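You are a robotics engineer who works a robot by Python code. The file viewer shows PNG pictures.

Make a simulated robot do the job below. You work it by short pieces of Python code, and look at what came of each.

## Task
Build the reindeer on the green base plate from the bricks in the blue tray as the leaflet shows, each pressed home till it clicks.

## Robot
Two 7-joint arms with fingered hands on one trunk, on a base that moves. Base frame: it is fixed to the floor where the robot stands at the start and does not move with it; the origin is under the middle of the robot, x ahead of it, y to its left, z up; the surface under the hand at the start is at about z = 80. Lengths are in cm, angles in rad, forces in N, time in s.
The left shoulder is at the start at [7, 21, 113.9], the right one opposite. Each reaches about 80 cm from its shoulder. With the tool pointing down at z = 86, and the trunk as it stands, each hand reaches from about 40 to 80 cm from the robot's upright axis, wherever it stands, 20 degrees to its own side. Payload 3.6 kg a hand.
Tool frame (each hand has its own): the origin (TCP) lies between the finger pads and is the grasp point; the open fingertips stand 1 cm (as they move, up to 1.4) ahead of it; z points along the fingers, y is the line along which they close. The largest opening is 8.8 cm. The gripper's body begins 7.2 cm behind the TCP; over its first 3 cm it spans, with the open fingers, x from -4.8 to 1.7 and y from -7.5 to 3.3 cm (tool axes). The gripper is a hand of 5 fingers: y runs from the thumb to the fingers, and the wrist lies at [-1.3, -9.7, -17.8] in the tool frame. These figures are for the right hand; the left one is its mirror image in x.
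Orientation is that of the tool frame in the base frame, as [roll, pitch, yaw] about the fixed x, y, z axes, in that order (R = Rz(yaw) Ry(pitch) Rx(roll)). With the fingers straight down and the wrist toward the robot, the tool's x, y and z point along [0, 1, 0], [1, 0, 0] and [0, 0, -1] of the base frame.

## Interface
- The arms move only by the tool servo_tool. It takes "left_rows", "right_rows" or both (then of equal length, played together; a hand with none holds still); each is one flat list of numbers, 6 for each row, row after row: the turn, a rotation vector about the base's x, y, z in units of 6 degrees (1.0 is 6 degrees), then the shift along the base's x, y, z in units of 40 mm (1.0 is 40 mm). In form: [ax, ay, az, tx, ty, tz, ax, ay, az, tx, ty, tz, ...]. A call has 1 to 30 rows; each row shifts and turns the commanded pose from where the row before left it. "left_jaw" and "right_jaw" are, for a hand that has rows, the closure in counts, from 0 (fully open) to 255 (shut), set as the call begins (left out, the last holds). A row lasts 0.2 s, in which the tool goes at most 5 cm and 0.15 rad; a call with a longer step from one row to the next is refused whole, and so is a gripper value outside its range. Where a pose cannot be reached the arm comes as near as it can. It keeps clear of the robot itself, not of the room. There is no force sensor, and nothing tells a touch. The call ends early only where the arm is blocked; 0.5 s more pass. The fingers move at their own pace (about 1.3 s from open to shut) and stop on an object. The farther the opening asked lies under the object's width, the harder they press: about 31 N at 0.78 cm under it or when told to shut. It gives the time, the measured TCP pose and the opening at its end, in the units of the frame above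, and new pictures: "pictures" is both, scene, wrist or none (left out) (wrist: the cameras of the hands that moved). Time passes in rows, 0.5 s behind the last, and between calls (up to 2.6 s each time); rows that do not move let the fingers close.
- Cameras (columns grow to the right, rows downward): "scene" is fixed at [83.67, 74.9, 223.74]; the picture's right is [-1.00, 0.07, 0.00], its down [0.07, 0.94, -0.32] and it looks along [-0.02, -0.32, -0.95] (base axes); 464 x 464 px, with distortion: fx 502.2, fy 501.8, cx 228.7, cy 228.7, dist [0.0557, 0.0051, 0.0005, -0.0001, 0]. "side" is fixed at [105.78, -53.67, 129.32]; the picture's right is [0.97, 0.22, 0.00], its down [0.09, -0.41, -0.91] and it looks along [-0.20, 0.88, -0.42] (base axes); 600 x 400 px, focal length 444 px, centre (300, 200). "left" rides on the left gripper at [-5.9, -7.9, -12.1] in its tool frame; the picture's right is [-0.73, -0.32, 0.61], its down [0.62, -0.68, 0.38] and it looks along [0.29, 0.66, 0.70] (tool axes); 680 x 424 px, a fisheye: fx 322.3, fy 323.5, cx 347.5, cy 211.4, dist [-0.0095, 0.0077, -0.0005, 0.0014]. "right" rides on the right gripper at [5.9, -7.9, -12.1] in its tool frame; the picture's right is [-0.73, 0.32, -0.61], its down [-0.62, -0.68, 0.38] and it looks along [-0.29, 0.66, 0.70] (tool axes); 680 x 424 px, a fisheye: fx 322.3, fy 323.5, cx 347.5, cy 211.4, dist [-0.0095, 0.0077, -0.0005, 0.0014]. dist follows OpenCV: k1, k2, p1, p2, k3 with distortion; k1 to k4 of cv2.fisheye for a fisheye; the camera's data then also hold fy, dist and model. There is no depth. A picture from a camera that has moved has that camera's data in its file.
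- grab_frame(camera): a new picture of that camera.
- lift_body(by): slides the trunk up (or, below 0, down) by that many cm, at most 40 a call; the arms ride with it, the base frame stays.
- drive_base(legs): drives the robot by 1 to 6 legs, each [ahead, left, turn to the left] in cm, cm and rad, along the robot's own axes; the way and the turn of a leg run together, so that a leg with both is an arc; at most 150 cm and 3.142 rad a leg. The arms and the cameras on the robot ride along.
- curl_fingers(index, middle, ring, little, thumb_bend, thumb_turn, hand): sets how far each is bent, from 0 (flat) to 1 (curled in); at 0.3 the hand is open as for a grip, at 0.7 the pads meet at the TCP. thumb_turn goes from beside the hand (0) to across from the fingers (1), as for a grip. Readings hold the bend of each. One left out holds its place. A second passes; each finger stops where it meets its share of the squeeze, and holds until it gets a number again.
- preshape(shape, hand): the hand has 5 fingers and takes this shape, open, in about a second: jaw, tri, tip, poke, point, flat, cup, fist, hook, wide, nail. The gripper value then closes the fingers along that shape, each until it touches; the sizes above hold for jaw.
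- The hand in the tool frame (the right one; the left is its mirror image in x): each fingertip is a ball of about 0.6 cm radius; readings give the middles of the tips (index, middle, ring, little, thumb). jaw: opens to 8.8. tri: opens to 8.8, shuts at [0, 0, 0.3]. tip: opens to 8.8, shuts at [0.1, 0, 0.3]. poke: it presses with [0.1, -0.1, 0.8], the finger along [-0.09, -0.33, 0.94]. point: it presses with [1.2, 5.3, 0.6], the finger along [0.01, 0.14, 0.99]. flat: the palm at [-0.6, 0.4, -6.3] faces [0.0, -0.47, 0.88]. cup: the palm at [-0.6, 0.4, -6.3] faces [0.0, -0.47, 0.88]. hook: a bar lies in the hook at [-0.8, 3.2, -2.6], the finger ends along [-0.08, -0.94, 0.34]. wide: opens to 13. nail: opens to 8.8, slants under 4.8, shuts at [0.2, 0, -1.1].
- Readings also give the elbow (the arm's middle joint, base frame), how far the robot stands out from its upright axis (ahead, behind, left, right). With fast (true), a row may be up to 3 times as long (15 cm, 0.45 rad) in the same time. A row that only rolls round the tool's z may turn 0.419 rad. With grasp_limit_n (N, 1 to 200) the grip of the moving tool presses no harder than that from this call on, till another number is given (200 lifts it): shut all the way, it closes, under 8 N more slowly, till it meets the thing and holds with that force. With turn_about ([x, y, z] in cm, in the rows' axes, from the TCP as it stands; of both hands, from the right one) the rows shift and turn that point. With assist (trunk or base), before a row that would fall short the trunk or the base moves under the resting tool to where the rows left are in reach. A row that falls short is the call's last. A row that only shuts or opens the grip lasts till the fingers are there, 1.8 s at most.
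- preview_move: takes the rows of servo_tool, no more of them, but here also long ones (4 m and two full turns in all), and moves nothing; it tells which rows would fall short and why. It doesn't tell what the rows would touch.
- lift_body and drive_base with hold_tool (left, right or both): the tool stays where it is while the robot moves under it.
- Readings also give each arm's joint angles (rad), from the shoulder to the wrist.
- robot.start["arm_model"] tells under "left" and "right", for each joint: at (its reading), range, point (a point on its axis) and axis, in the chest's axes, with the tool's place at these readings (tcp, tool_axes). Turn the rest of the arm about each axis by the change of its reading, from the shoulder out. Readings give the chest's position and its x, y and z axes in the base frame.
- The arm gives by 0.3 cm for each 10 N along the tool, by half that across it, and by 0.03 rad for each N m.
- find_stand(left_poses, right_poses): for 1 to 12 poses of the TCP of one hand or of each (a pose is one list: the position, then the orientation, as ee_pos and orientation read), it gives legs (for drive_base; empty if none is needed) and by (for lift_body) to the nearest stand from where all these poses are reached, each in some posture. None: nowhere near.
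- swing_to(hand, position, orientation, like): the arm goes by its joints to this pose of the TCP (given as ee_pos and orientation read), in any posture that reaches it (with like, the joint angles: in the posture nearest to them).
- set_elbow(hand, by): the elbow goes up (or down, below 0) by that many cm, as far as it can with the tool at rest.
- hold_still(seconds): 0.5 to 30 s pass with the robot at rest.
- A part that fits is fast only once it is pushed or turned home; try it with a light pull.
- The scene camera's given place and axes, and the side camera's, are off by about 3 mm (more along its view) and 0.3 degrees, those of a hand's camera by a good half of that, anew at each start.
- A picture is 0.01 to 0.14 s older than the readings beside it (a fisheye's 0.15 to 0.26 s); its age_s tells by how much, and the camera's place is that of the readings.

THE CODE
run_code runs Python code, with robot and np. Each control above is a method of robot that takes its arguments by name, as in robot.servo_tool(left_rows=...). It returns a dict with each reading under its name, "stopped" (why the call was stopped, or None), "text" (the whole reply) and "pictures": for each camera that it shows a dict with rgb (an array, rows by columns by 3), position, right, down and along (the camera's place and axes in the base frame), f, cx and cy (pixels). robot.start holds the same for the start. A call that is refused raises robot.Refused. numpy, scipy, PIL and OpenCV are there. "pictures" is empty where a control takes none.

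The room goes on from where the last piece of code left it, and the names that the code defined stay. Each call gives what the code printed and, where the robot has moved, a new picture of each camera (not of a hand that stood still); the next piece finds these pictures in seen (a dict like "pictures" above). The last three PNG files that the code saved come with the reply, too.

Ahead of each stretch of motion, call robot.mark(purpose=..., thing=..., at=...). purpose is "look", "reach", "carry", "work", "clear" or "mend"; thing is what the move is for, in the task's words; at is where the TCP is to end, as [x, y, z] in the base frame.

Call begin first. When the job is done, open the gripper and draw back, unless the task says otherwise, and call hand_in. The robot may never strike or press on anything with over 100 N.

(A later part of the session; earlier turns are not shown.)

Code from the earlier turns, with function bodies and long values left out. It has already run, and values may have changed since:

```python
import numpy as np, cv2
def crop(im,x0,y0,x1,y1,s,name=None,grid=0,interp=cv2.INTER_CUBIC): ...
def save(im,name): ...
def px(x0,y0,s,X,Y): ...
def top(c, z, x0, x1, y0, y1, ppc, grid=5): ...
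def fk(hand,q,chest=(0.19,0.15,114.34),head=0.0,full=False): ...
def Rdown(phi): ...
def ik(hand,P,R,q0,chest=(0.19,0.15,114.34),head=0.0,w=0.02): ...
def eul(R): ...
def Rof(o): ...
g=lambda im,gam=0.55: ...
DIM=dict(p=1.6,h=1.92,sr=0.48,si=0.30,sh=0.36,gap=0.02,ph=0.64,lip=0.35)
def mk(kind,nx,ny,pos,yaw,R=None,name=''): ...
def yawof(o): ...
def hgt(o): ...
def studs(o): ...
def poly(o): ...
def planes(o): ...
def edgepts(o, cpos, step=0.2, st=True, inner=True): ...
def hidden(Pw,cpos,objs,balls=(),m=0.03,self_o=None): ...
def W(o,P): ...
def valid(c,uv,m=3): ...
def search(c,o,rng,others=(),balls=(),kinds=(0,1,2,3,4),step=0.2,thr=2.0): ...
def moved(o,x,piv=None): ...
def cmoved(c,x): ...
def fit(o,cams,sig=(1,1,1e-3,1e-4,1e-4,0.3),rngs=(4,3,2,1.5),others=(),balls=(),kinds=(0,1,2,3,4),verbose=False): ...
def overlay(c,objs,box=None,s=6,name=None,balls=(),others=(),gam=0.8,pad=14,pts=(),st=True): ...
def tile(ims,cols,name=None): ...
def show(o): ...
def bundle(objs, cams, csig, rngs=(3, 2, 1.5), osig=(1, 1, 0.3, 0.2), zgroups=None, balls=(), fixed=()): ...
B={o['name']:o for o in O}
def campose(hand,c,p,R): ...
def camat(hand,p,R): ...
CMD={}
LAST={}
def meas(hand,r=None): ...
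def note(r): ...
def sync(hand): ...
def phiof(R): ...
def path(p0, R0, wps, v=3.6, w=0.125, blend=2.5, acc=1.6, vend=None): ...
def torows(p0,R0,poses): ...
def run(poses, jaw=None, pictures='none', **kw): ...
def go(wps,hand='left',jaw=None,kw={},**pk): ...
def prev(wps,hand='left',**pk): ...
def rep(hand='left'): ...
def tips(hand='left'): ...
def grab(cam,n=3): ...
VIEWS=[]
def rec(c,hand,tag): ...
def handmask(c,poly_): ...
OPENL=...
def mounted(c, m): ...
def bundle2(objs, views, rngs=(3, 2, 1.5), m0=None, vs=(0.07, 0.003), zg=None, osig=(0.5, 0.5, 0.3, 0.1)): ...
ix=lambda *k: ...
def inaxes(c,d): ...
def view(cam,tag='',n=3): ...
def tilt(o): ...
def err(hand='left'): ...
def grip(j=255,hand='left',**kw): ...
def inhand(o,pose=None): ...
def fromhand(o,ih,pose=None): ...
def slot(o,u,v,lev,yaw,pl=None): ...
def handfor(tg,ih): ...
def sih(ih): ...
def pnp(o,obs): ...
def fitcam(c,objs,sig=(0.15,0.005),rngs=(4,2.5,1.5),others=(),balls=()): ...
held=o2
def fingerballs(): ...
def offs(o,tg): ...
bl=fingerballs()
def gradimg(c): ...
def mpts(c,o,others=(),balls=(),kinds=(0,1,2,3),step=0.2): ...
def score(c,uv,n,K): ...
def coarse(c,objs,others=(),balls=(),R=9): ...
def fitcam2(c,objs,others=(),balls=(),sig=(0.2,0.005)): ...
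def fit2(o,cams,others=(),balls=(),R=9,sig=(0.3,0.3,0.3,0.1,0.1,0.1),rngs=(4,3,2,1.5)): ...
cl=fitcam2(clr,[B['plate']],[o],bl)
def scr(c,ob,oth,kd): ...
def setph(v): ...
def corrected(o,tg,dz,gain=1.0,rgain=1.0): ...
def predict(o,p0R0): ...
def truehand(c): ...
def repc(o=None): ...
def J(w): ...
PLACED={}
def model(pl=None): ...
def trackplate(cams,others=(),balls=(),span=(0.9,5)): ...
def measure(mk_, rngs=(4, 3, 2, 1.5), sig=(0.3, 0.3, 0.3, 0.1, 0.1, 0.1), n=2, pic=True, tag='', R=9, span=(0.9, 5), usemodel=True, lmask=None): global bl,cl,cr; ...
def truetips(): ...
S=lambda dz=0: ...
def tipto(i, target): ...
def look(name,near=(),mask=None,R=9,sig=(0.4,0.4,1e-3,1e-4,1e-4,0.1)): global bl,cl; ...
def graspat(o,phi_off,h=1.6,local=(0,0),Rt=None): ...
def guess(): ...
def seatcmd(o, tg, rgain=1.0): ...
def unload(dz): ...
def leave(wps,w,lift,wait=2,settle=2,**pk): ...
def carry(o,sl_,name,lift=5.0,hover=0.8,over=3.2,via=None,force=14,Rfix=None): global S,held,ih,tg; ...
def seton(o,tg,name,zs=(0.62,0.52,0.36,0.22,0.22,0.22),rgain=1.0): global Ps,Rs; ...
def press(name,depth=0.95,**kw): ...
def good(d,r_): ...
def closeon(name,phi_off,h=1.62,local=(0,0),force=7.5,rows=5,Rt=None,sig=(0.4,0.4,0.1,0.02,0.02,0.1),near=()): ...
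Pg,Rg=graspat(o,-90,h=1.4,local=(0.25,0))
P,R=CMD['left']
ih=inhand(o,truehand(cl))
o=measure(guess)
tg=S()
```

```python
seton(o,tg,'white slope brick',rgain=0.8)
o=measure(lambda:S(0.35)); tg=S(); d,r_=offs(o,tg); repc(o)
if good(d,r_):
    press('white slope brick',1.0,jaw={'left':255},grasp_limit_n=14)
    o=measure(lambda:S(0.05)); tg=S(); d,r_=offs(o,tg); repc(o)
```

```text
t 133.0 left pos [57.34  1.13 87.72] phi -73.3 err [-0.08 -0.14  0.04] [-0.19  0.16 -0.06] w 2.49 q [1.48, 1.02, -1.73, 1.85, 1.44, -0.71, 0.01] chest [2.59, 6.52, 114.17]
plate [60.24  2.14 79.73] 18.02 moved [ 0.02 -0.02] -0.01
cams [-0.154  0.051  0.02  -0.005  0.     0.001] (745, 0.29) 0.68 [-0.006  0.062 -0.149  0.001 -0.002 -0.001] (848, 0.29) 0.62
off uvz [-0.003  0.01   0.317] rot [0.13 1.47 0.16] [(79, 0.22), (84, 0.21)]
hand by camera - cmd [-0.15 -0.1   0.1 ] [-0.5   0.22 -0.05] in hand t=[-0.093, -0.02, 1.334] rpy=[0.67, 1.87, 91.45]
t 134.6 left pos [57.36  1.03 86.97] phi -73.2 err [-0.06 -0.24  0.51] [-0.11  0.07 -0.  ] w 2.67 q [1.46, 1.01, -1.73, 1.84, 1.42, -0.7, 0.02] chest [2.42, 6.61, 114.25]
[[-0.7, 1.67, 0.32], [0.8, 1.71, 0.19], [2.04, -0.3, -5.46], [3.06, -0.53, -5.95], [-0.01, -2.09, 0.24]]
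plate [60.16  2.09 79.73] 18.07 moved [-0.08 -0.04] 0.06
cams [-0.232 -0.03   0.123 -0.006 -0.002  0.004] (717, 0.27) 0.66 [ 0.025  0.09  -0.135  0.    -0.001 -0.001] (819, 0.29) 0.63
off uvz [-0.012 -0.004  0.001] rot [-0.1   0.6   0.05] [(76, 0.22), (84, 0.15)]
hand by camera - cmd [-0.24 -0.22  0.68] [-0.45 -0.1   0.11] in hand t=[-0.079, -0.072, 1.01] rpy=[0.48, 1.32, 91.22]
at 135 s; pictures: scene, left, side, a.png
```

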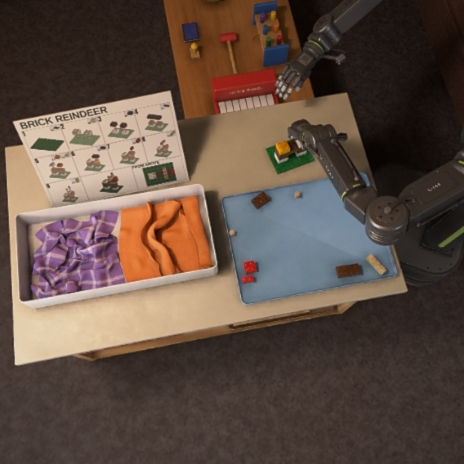

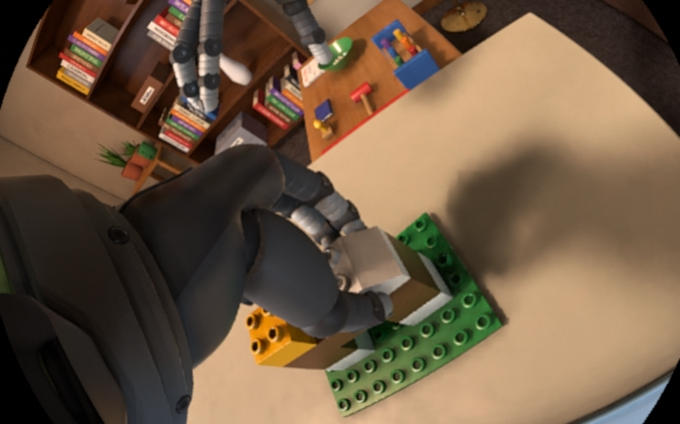

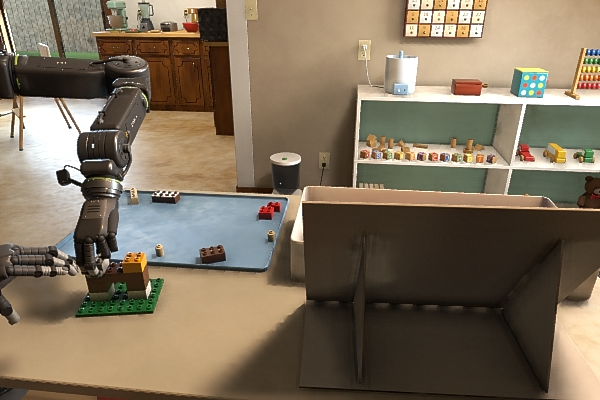

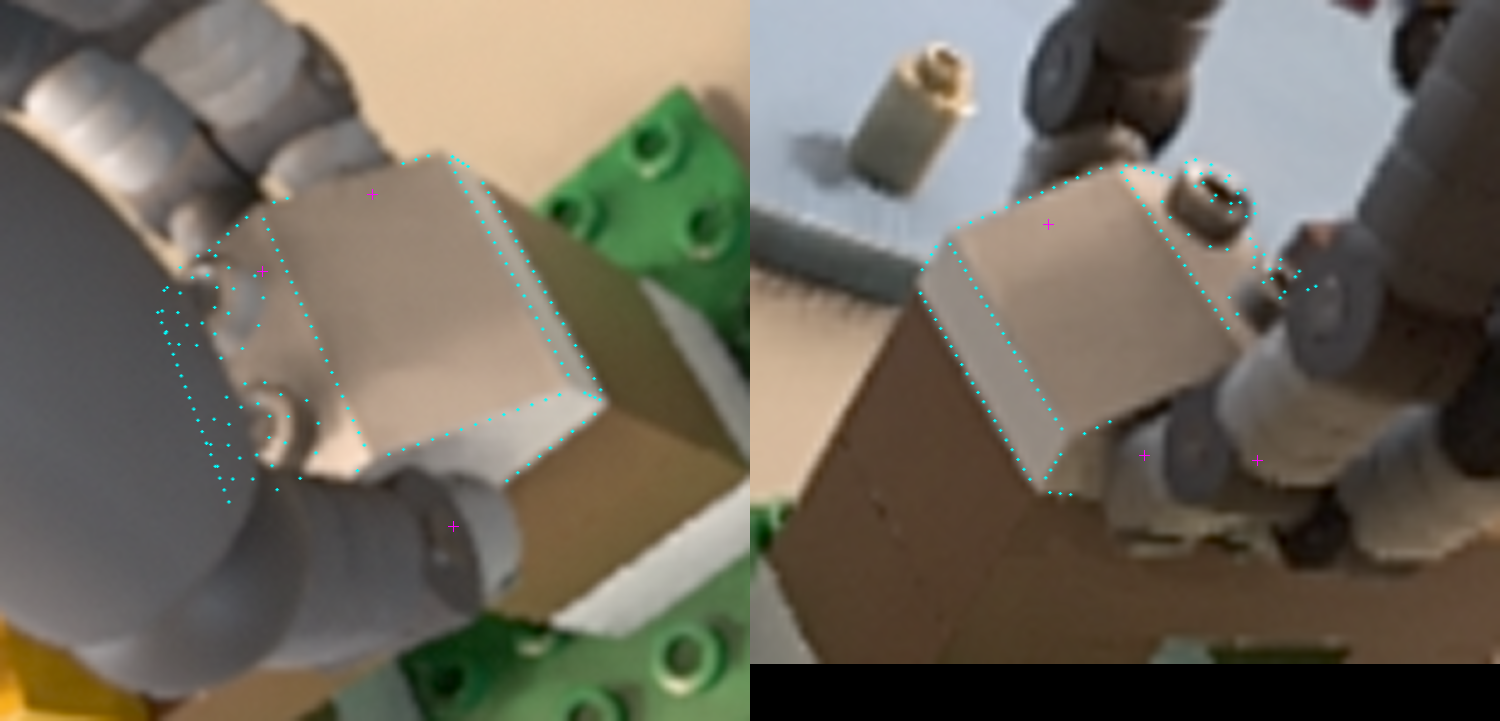

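```python
PLACED['sl']=(held,-3.2,0,3,0)
v1=[v for v in VIEWS if v['tag']=='wBpre'][0]; v2=[v for v in VIEWS if v['tag']=='bB'][0]
ims=[]
for v in (v1,v2):
    x=fit2(B['b3'],[v],sig=(0.4,0.4,0.05,1e-4,1e-4,0.1)); print(show(x))
    ims.append(top(v,80.9,65,79,11,22,50,grid=1))
tile(ims,2,'a.png')
```

```text
b3 t=[70.999, 17.657, 79.922] rpy=[-0.0, 0.0, 33.03] [(161, 0.2)]
b3 t=[70.991, 17.376, 79.987] rpy=[-0.0, -0.0, 33.03] [(150, 0.3)]
at 135 s; pictures: a.png
```

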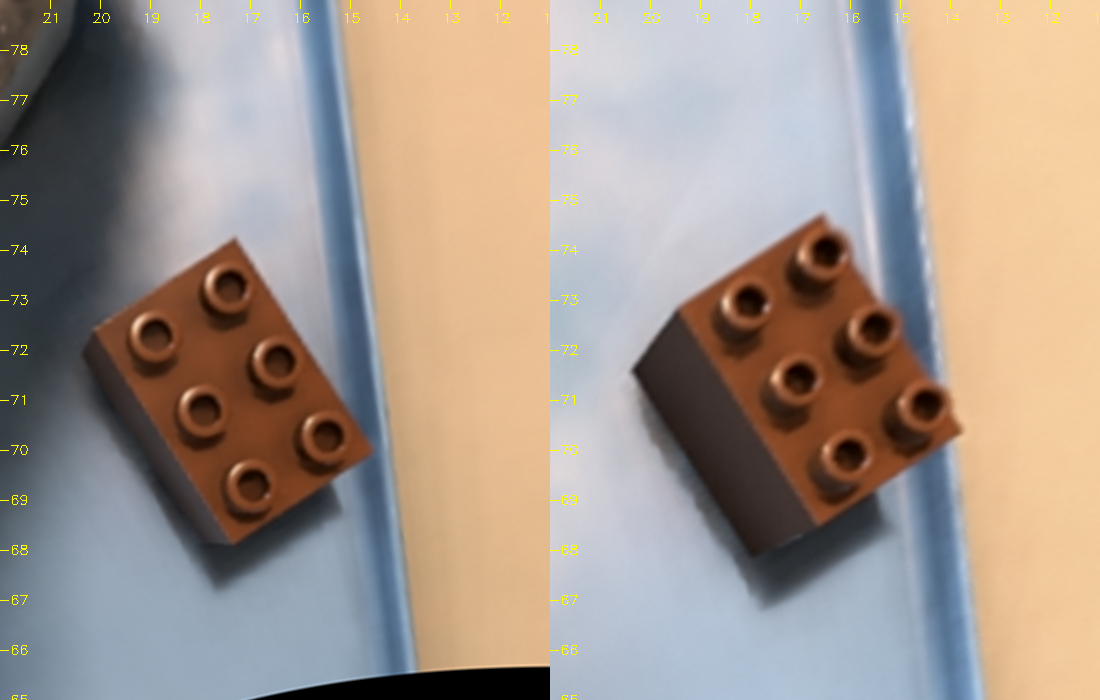

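```python
o=B['b3']; o['t'][1]=17.55; Rg=Rdown(yawof(o)-90); Pg=np.r_[W(o,np.array([-0.8,0,0]))[:2]+[0.08,0.0],81.65]
robot.mark(purpose='clear',thing='white slope brick',at=(CMD['left'][0]+[0,0,5]).tolist())
unload(0.75)
robot.mark(purpose='reach',thing='brown 2x3 brick',at=Pg.tolist())
P,R=CMD['left']
leave([(np.r_[(P[:2]+Pg[:2])/2,91.0],None),(Pg+[0,0,6],Rg),(Pg+[0,0,2.0],Rg)],4.0,5.0,wait=3)
o=look('b3',sig=(0.4,0.4,0.15,1e-4,1e-4,0.1)); print(sih(inhand(o,truehand(cl))))
```

```text
t 139.8 left pos [70.34 17.05 83.52] phi -56.9 err [-0.06 -0.06 -0.13] [-0.03  0.11 -0.08] w 4.04 q [1.32, 1.14, -1.63, 1.36, 1.85, -0.67, -0.52] chest [2.51, 6.51, 114.41]
[[-0.72, 2.58, 0.29], [0.73, 2.6, 0.29], [2.15, -0.63, -4.74], [2.94, -0.56, -5.22], [0.01, -2.74, 0.27]]
b3 t=[71.181, 17.549, 79.979] rpy=[0.0, 0.0, 33.1] [(109, 0.2)] was [70.99 17.55 79.94] 33.1
in hand t=[0.979, 0.154, 3.528] rpy=[0.03, -0.06, 90.03]
at 140 s; pictures: scene, left, side, a.png
```

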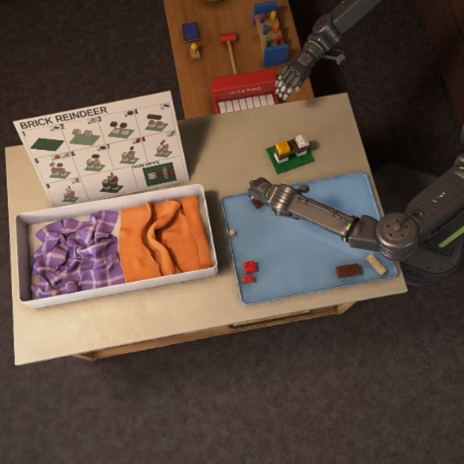

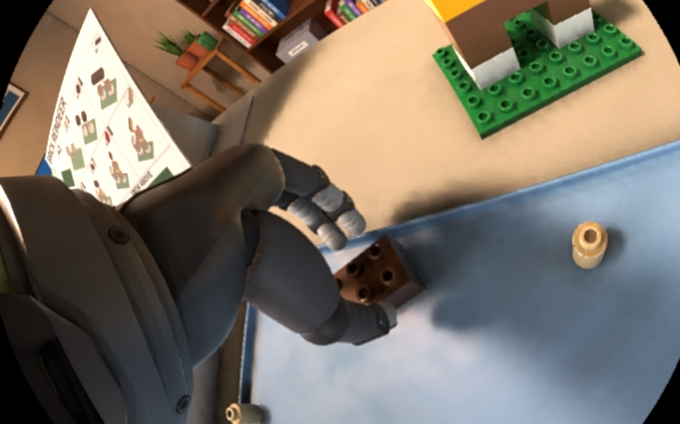

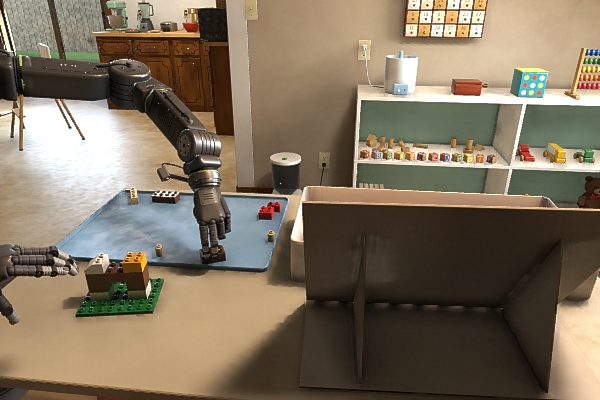

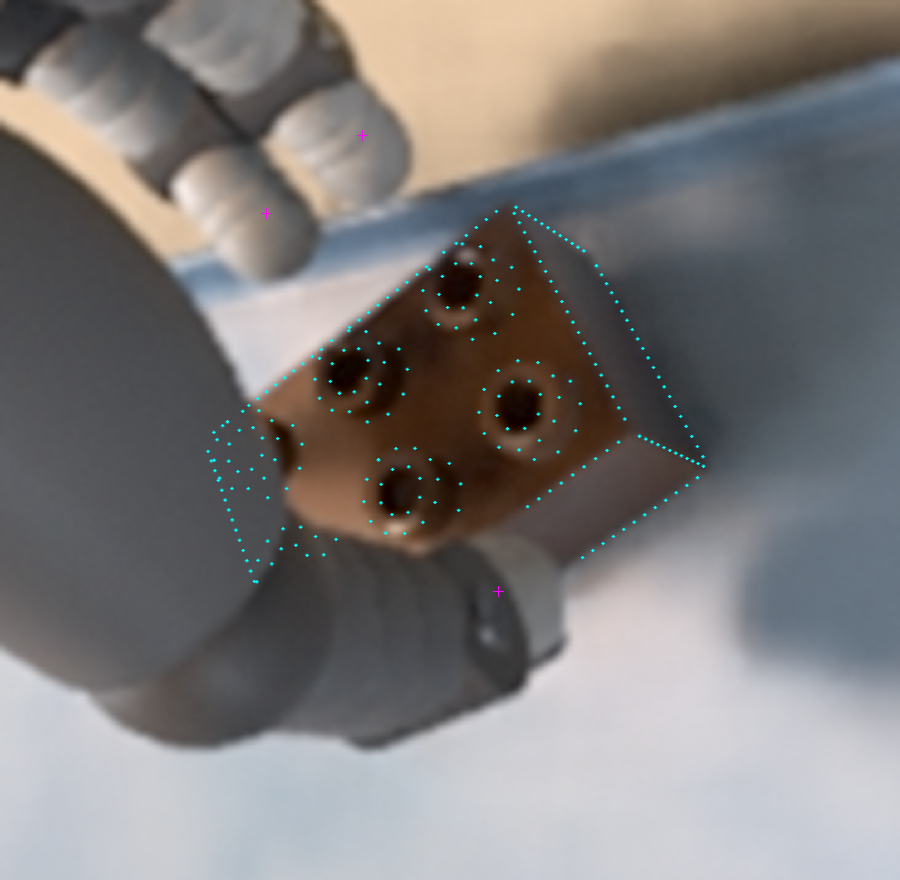

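```python
B['b3']=o; x=fit2(B['r1'],[cl],(),bl,7,(0.3,0.3,0.05,1e-4,1e-4,1e-4)); print(show(x),B['r1']['t']); r1_est=x['t']-(truehand(cl)[0]-CMD['left'][0]); print(r1_est)
ps=[graspat(o,-90,h,(-0.75,y)) for h,y in ((3.1,0.0),(2.6,0.03),(2.3,0.08),(2.12,0.45),(1.9,0.7),(1.68,0.75))]
r=run({'left':ps}); rep()
r=grip(255,grasp_limit_n=7.5); print(LAST['left_fingertips'])
B['b3']=moved(o,np.r_[o['R']@[0,0.55,0],0,0,0])
o=look('b3',sig=(0.4,0.4,0.1,0.02,0.02,0.1)); print(sih(inhand(o,truehand(cl))))
```

```text
r1 t=[59.749, 16.526, 79.959] rpy=[-0.0, 0.0, 2.55] [(60, 0.41)] [59.67019984 16.62820683 79.93659189]
[59.87230439 16.49113323 80.10042863]
t 141.4 left pos [70.06 17.58 81.7 ] phi -56.9 err [-0.21 -0.15 -0.1 ] [-0.03  0.11 -0.04] w 4.04 q [1.31, 1.14, -1.68, 1.34, 1.9, -0.62, -0.57] chest [2.35, 6.59, 114.15]
[[-0.73, 1.89, 0.33], [0.72, 1.87, 0.27], [2.14, -0.57, -4.85], [3.01, -0.52, -5.42], [-0.03, -2.11, 0.17]]
b3 t=[70.842, 18.066, 79.958] rpy=[0.16, 0.35, 34.4] [(84, 0.22)] was [70.88 18.01 79.98] 33.1
in hand t=[0.781, -0.006, 1.67] rpy=[0.18, 0.3, 91.29]
at 143 s; pictures: scene, left, side, a.png
```

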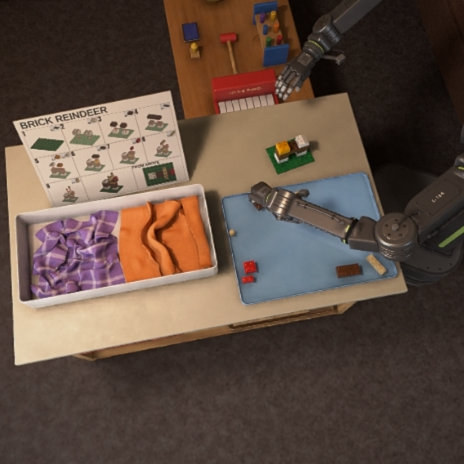

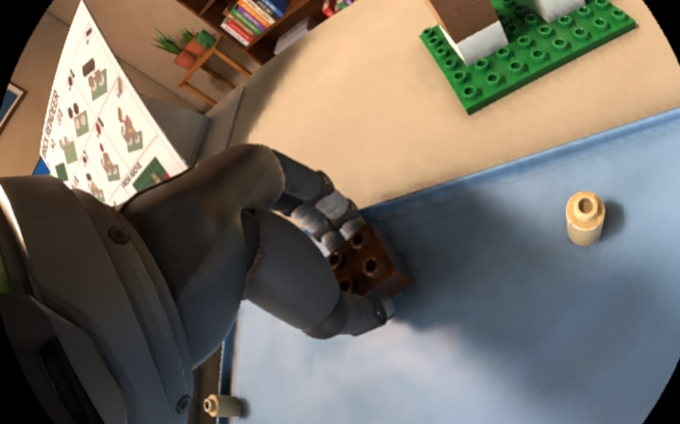

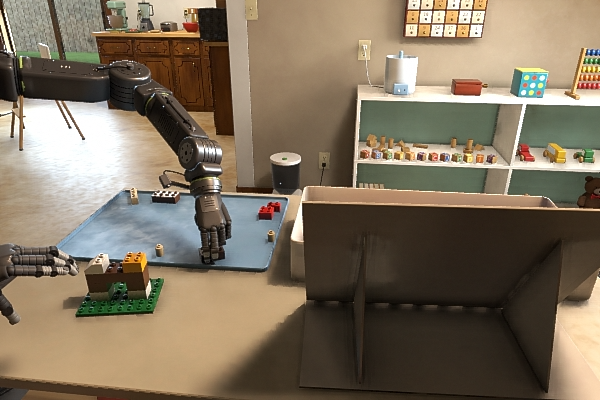

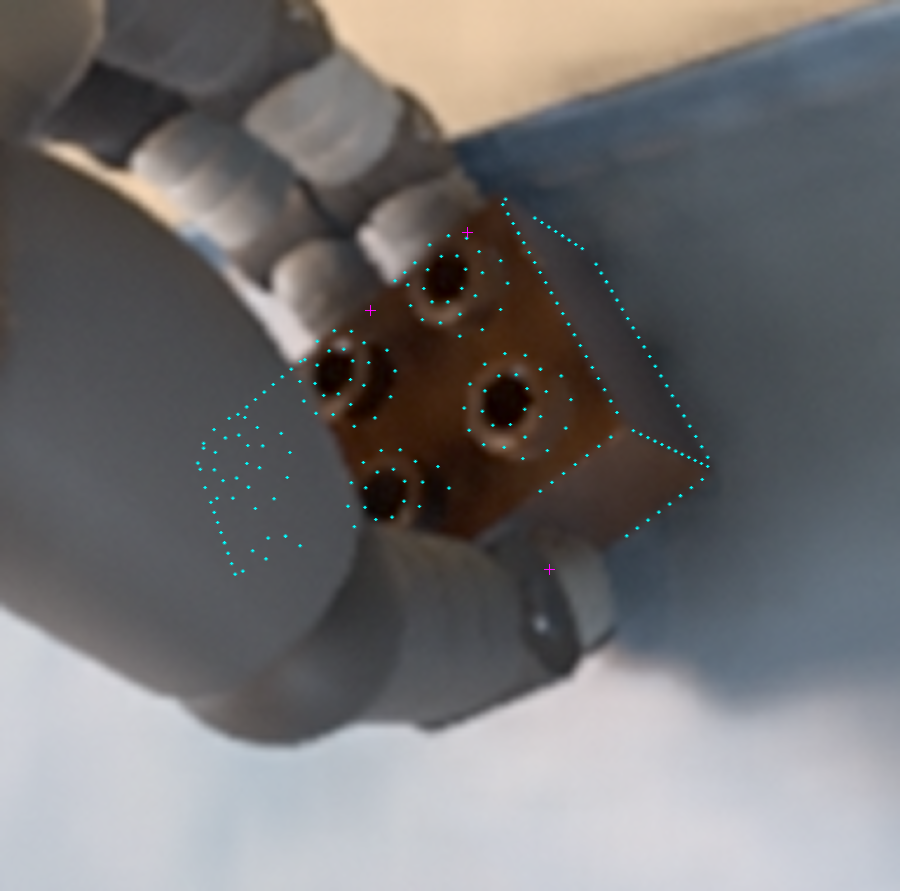

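```python
BIAS=np.array([-0.17,-0.13,0.0])
carry(o,(4.0,0,4,0),'brown 2x3 brick',lift=10.5,over=2.9)
o=measure(guess); tg=S(); offs(o,tg); repc(o)
```

```text
t 145.8 left pos [63.08  3.   90.32] phi -73.4 err [-0.29 -0.24 -0.2 ] [-0.2   0.21 -0.17] w 2.63 q [1.52, 1.0, -1.68, 1.63, 1.71, -0.79, -0.3] chest [2.52, 6.54, 114.15]
[[-0.73, 1.79, 0.32], [0.83, 1.8, 0.28], [2.11, -0.38, -5.49], [3.06, -0.41, -5.89], [-0.03, -2.11, 0.17]]
plate [60.23  2.09 79.73] 17.8 moved [ 0.07 -0.01] -0.27
cams [-0.137 -0.107 -0.073 -0.004 -0.003  0.005] (872, 0.3) 0.7 [-0.001  0.082 -0.136  0.001 -0.002 -0.001] (1053, 0.25) 0.61
off uvz [-0.197  0.014  0.766] rot [-0.61  0.78  0.76] [(88, 0.22), (114, 0.45)]
hand by camera - cmd [-0.24 -0.26 -0.16] [-0.43  0.19  0.02] in hand t=[0.767, -0.082, 1.537] rpy=[-0.08, 0.77, 91.76]
at 146 s; pictures: scene, left, side, a.png
```

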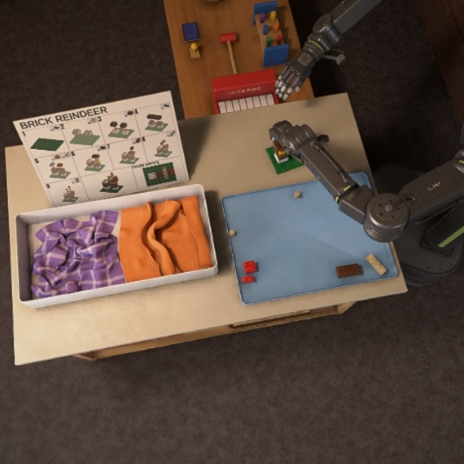

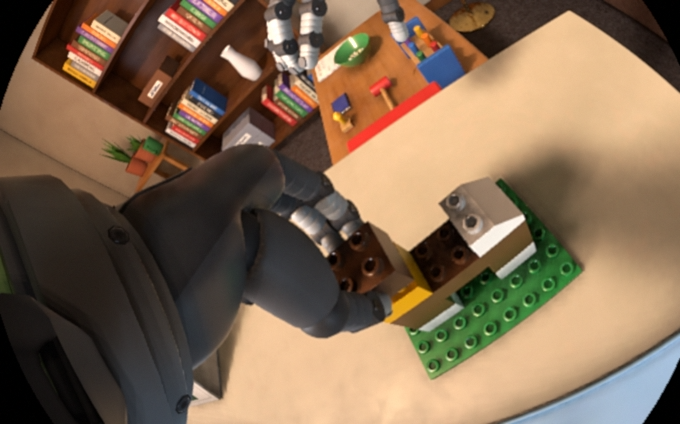

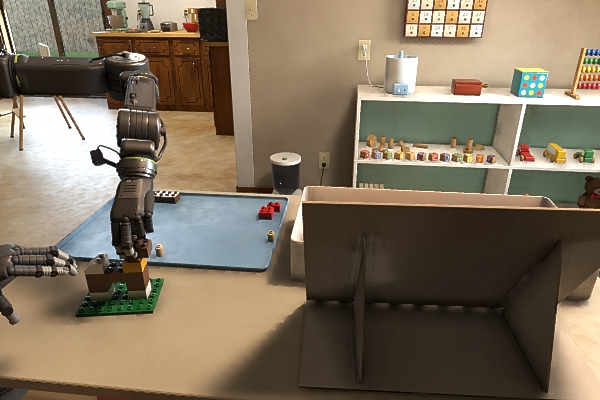

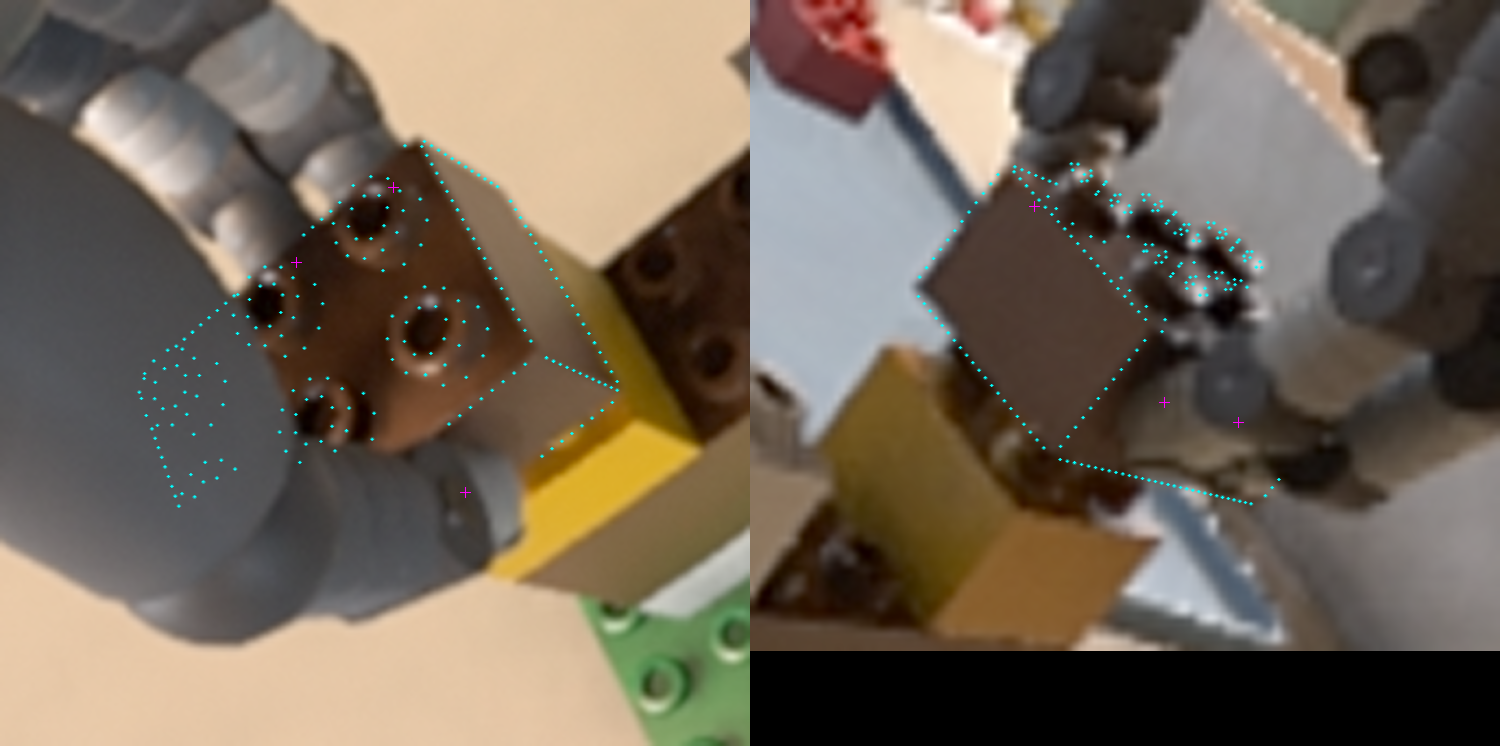

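```python
seton(o,tg,'brown 2x3 brick',zs=(0.76,0.65,0.48,0.3,0.3,0.3),rgain=0.7)
o=measure(lambda:S(0.35)); tg=S(); d,r_=offs(o,tg); repc(o)
if good(d,r_):
    press('brown 2x3 brick',0.95)
    o=measure(lambda:S(0.05)); tg=S(); d,r_=offs(o,tg); repc(o)
```

```text
t 147.1 left pos [63.5   3.15 89.98] phi -73.9 err [-0.05 -0.12  0.1 ] [-0.2   0.11 -0.15] w 2.63 q [1.51, 0.99, -1.68, 1.61, 1.7, -0.78, -0.31] chest [2.5, 6.56, 114.15]
plate [60.3   2.1  79.73] 17.81 moved [0.06 0.01] 0.01
cams [-0.225 -0.026 -0.02  -0.005 -0.001  0.005] (865, 0.32) 0.7 [-0.011  0.075 -0.14   0.001 -0.002 -0.001] (1036, 0.24) 0.62
off uvz [-0.009  0.055 -0.016] rot [ 3.97  3.16 -0.06] [(87, 0.34), (80, 0.6)]
hand by camera - cmd [-0.17 -0.23  0.01] [-0.52  0.01  0.11] in hand t=[0.741, -0.124, 1.863] rpy=[4.22, 3.85, 91.51]
t 148.4 left pos [63.39  3.03 89.31] phi -73.8 err [-0.16 -0.24  0.68] [-0.35 -0.23 -0.04] w 2.71 q [1.49, 0.98, -1.68, 1.6, 1.7, -0.77, -0.32] chest [2.36, 6.59, 114.14]
[[-0.74, 1.7, 0.33], [0.75, 1.75, 0.16], [2.11, -0.38, -5.49], [3.06, -0.41, -5.89], [0.0, -2.23, 0.21]]
plate [60.2   2.16 79.73] 17.58 moved [-0.1   0.06] -0.23
cams [-0.292 -0.124  0.009 -0.005 -0.002  0.001] (850, 0.35) 0.71 [-0.089 -0.008 -0.067  0.001 -0.004 -0.002] (1032, 0.26) 0.61
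off uvz [ 0.044 -0.004 -0.005] rot [-0.34 -0.12  0.14] [(89, 0.31), (108, 0.32)]
hand by camera - cmd [-0.25 -0.24  0.7 ] [-0.66 -0.24 -0.09] in hand t=[0.803, -0.138, 1.294] rpy=[0.12, 0.75, 91.56]
at 148 s; pictures: scene, left, side, a.png
```

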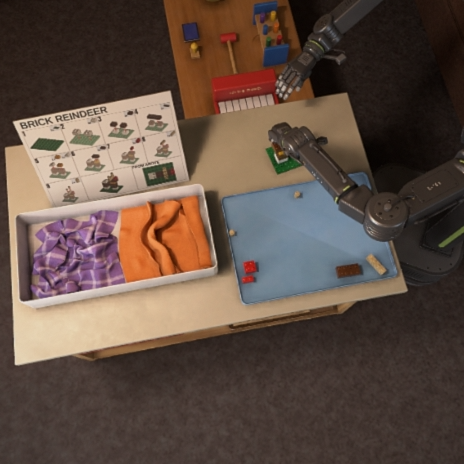

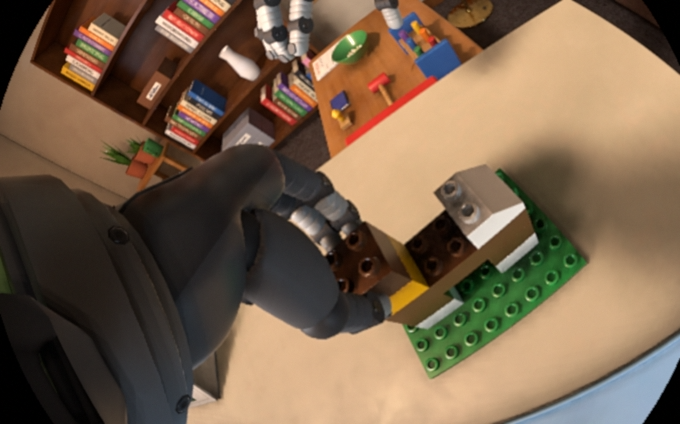

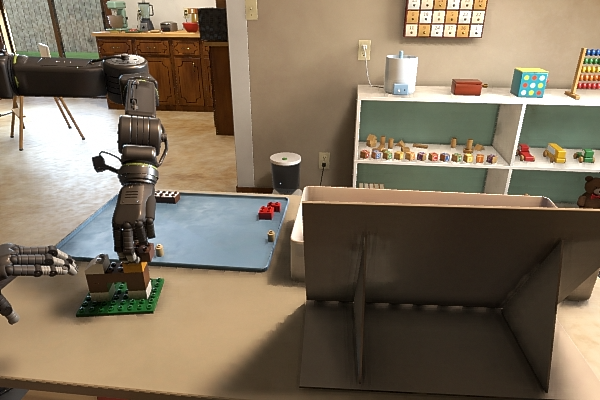

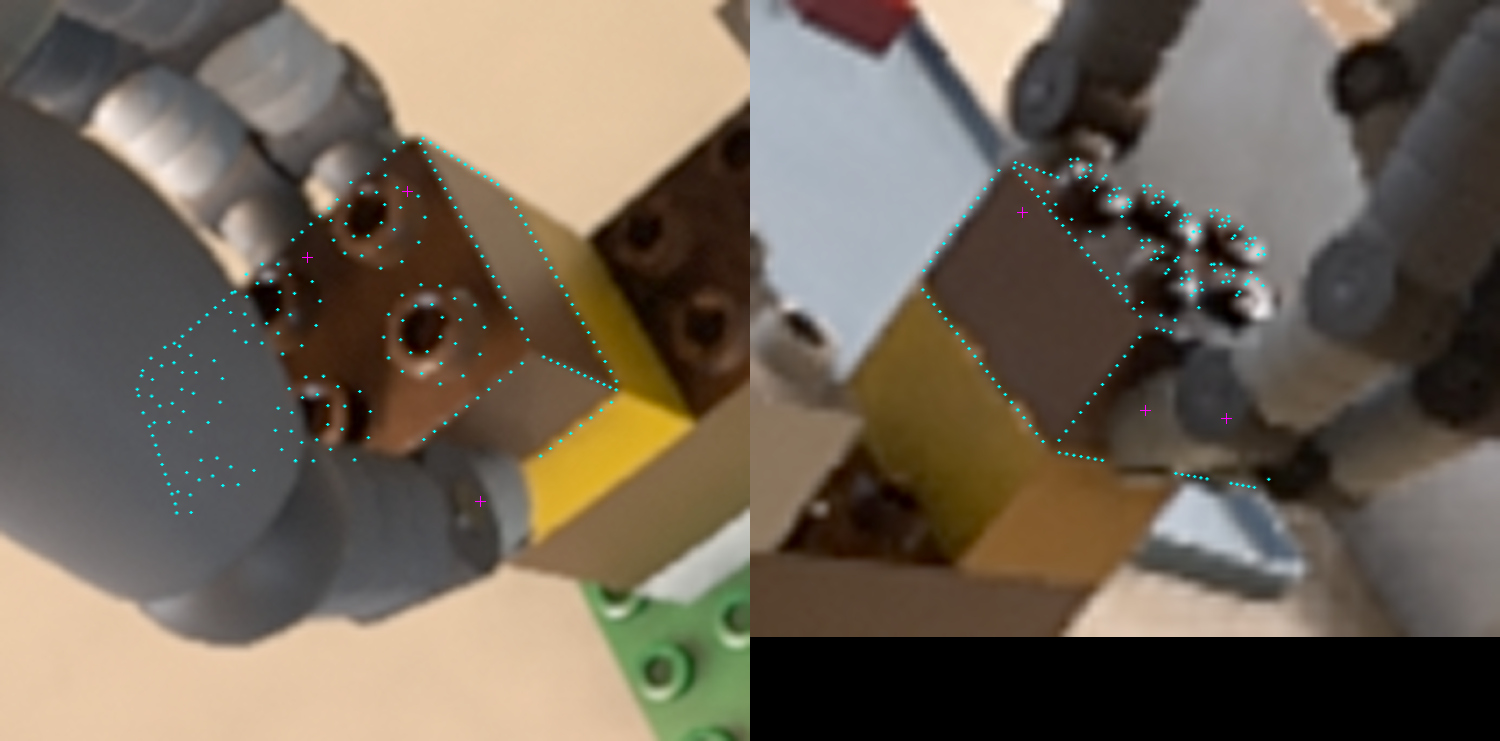

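```python
PLACED['b3']=(held,4.0,0,4,0)
def good(d,r_): return np.abs(d[:2]).max()<0.075 and abs(r_[2])<1.5 and 0.22<d[2]<0.42 and np.abs(r_[:2]).max()<2.5
o=B['red']; Rg=Rdown(yawof(o)); Pg=np.r_[o['t'][:2]+[0.15,0.0],81.65]
robot.mark(purpose='clear',thing='brown 2x3 brick',at=(CMD['left'][0]+[0,0,5]).tolist())
unload(0.8)
robot.mark(purpose='reach',thing='red 1x2 brick',at=Pg.tolist())
leave([(Pg+[0,0,7.5],Rg),(Pg+[0,0,3.0],Rg)],4.8,4.8,settle=0)
r=note(robot.preshape(shape='tip',hand='left')); rep(); print(LAST['left_fingertips'])
o=look('red',near=('red4',),sig=(0.4,0.4,0.12,1e-4,1e-4,0.1),mask=handmask(dict(rgb=cl['rgb']),OPENL)['mask']); print(sih(inhand(o,truehand(cl))))
save(top(cl,80.9,72,84,36,50,60,grid=1),'b.png')
```

```text
t 154.5 left pos [76.98 41.96 84.68] phi 7.9 err [-0.08 -0.08  0.03] [-0.14  0.19  0.21] w 4.83 q [1.41, 1.3, -1.78, 1.07, 1.38, -0.64, 0.54] chest [2.55, 6.59, 114.31]
[[-0.63, 2.96, 0.25], [0.83, 2.98, 0.44], [2.14, -0.62, -4.69], [3.14, -0.71, -5.23], [0.0, -3.03, 0.27]]
t 155.4 left pos [76.99 41.94 84.69] phi 7.9 err [-0.07 -0.1   0.04] [-0.14  0.19  0.21] w 7.67 q [1.42, 1.29, -1.78, 1.07, 1.38, -0.64, 0.54] chest [2.54, 6.59, 114.31]
[[-0.11, 4.98, 0.24], [0.69, -0.34, -3.57], [2.14, -0.62, -4.69], [3.14, -0.71, -5.23], [0.01, -4.94, 0.05]]
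red t=[76.977, 42.162, 79.856] rpy=[-0.0, -0.0, 8.32] [(106, 0.17)] was [76.91 42.04 79.89] 7.7
in hand t=[0.213, -0.132, 4.748] rpy=[0.09, -0.05, 0.36]
at 156 s; pictures: scene, left, side, a.png, b.png
```

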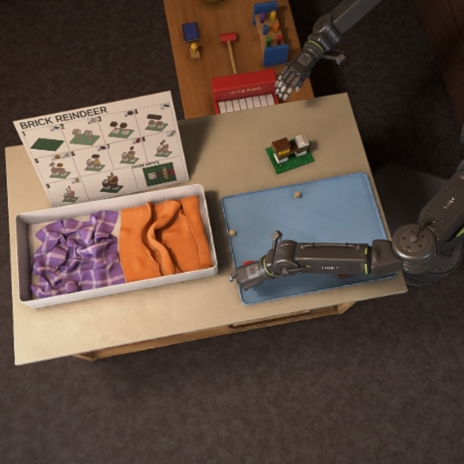

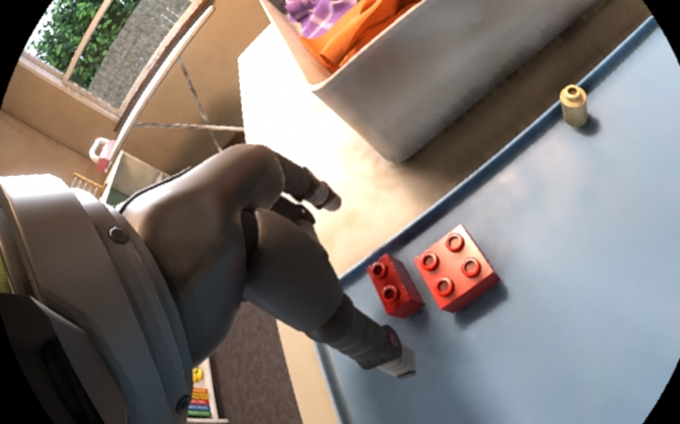

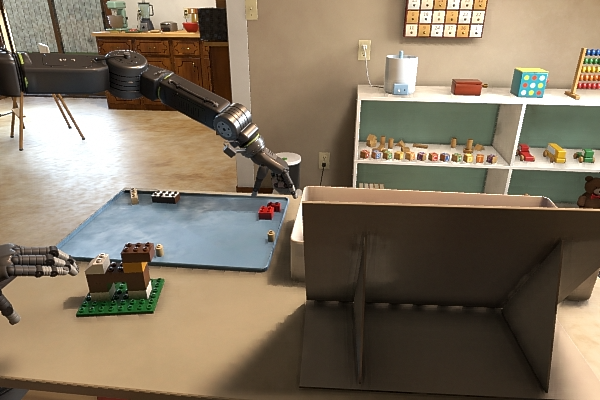

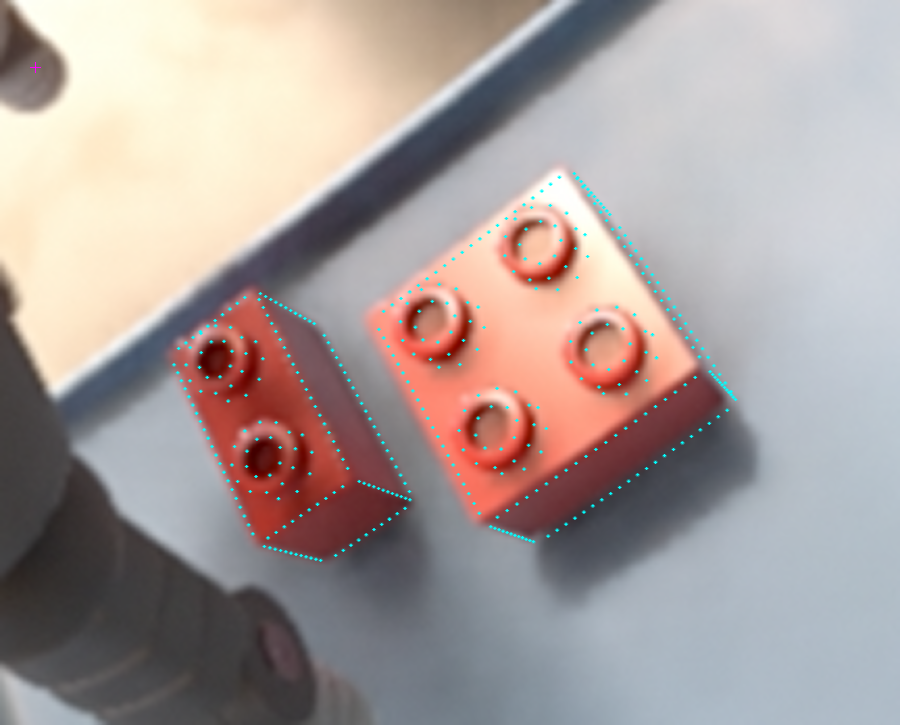

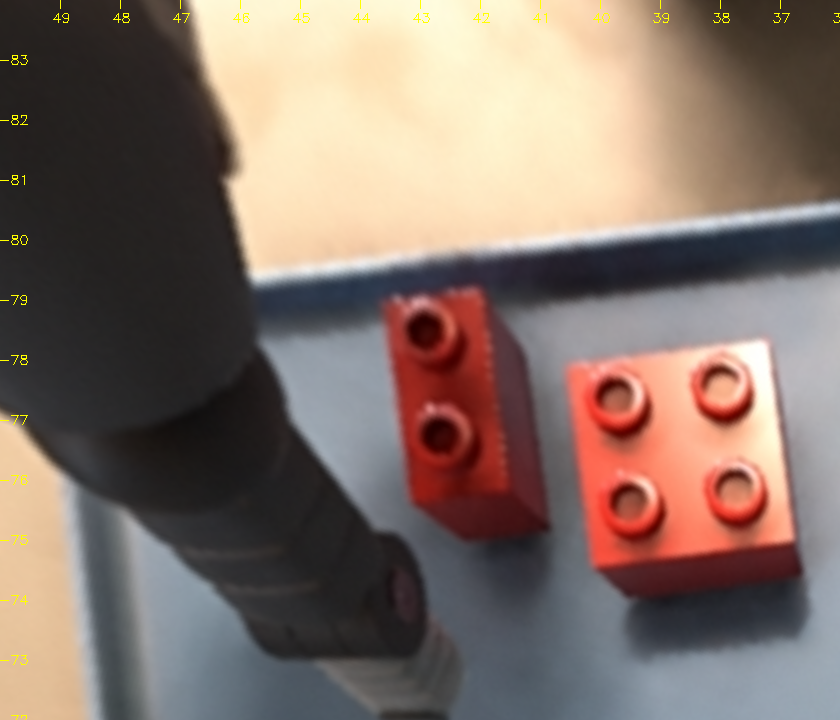

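```python
B['red']=o; cl0=cl; cp0=CMD['left']
ps=[graspat(o,0,h,(0,0.07)) for h in (4.4,3.9,3.4,3.0,2.9,2.9)]
r=run({'left':ps},{'left':J(4.0)}); rep(); print(LAST['left_fingertips'])
o=look('red',near=('red4',),sig=(0.4,0.4,0.1,1e-4,1e-4,0.05)); print(sih(inhand(o,truehand(cl))))
```

```text
t 159.5 left pos [76.85 41.99 82.65] phi 8.4 err [-0.04 -0.3  -0.15] [-0.14  0.19  0.06] w 3.92 q [1.37, 1.28, -1.79, 1.04, 1.39, -0.59, 0.56] chest [2.54, 6.59, 114.31]
[[-0.01, 2.45, 0.3], [0.79, -0.36, -3.97], [2.06, -0.61, -4.59], [3.05, -0.7, -5.16], [-0.03, -2.61, 0.3]]
red t=[76.998, 42.184, 79.841] rpy=[0.0, -0.0, 8.27] [(92, 0.22)] was [76.98 42.16 79.86] 8.3
in hand t=[0.037, 0.054, 2.779] rpy=[0.17, -0.16, -0.12]
at 159 s; pictures: scene, left, side, a.png
```

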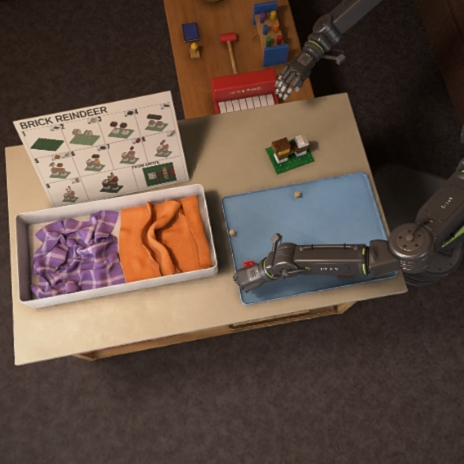

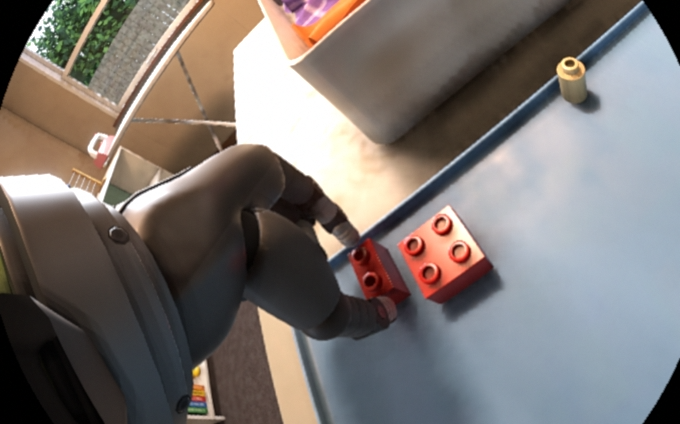

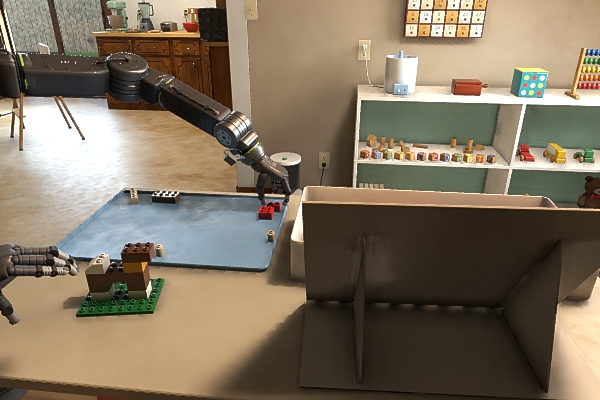

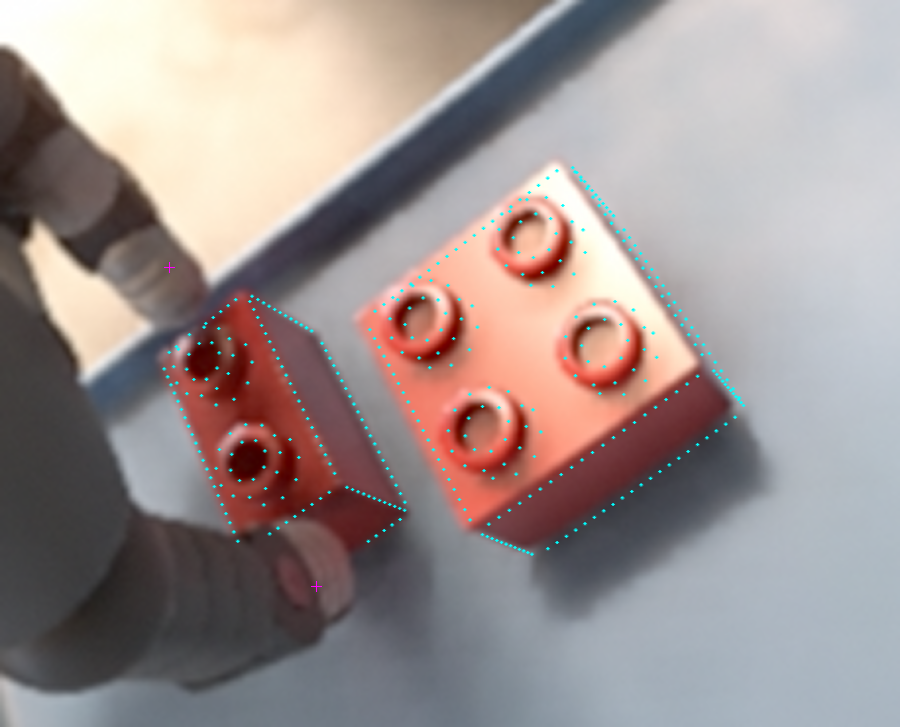

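```python
B['red']=o
ps=[graspat(o,0,h,(x,0.02)) for h,x in ((2.5,0.1),(2.27,0.06),(2.08,-0.22),(1.88,-0.4),(1.7,-0.45))]
r=run({'left':ps}); rep()
r=grip(255,grasp_limit_n=6); print(LAST['left_fingertips'])
B['red']=moved(o,np.r_[o['R']@[-0.45,0,0],0,0,0])
o=look('red',near=('red4',),sig=(0.4,0.4,0.1,0.05,0.05,0.15)); print(sih(inhand(o,truehand(cl))))
```

```text
t 161.0 left pos [76.6  42.02 82.12] phi 8.3 err [ 0.12 -0.26  0.4 ] [-0.19 -0.7   0.05] w 4.14 q [1.34, 1.28, -1.79, 1.05, 1.37, -0.56, 0.58] chest [2.41, 6.56, 114.34]
[[0.01, 2.73, 0.31], [0.81, -0.31, -4.33], [2.05, -0.61, -4.97], [3.04, -0.63, -5.44], [0.07, -1.15, 0.22]]
red t=[76.232, 42.116, 79.828] rpy=[0.0, 0.14, 5.9] [(55, 0.47)] was [76.55 42.12 79.84] 8.3
in hand t=[0.159, -0.41, 2.19] rpy=[0.27, 0.75, -2.49]
at 163 s; pictures: scene, left, side, a.png
```

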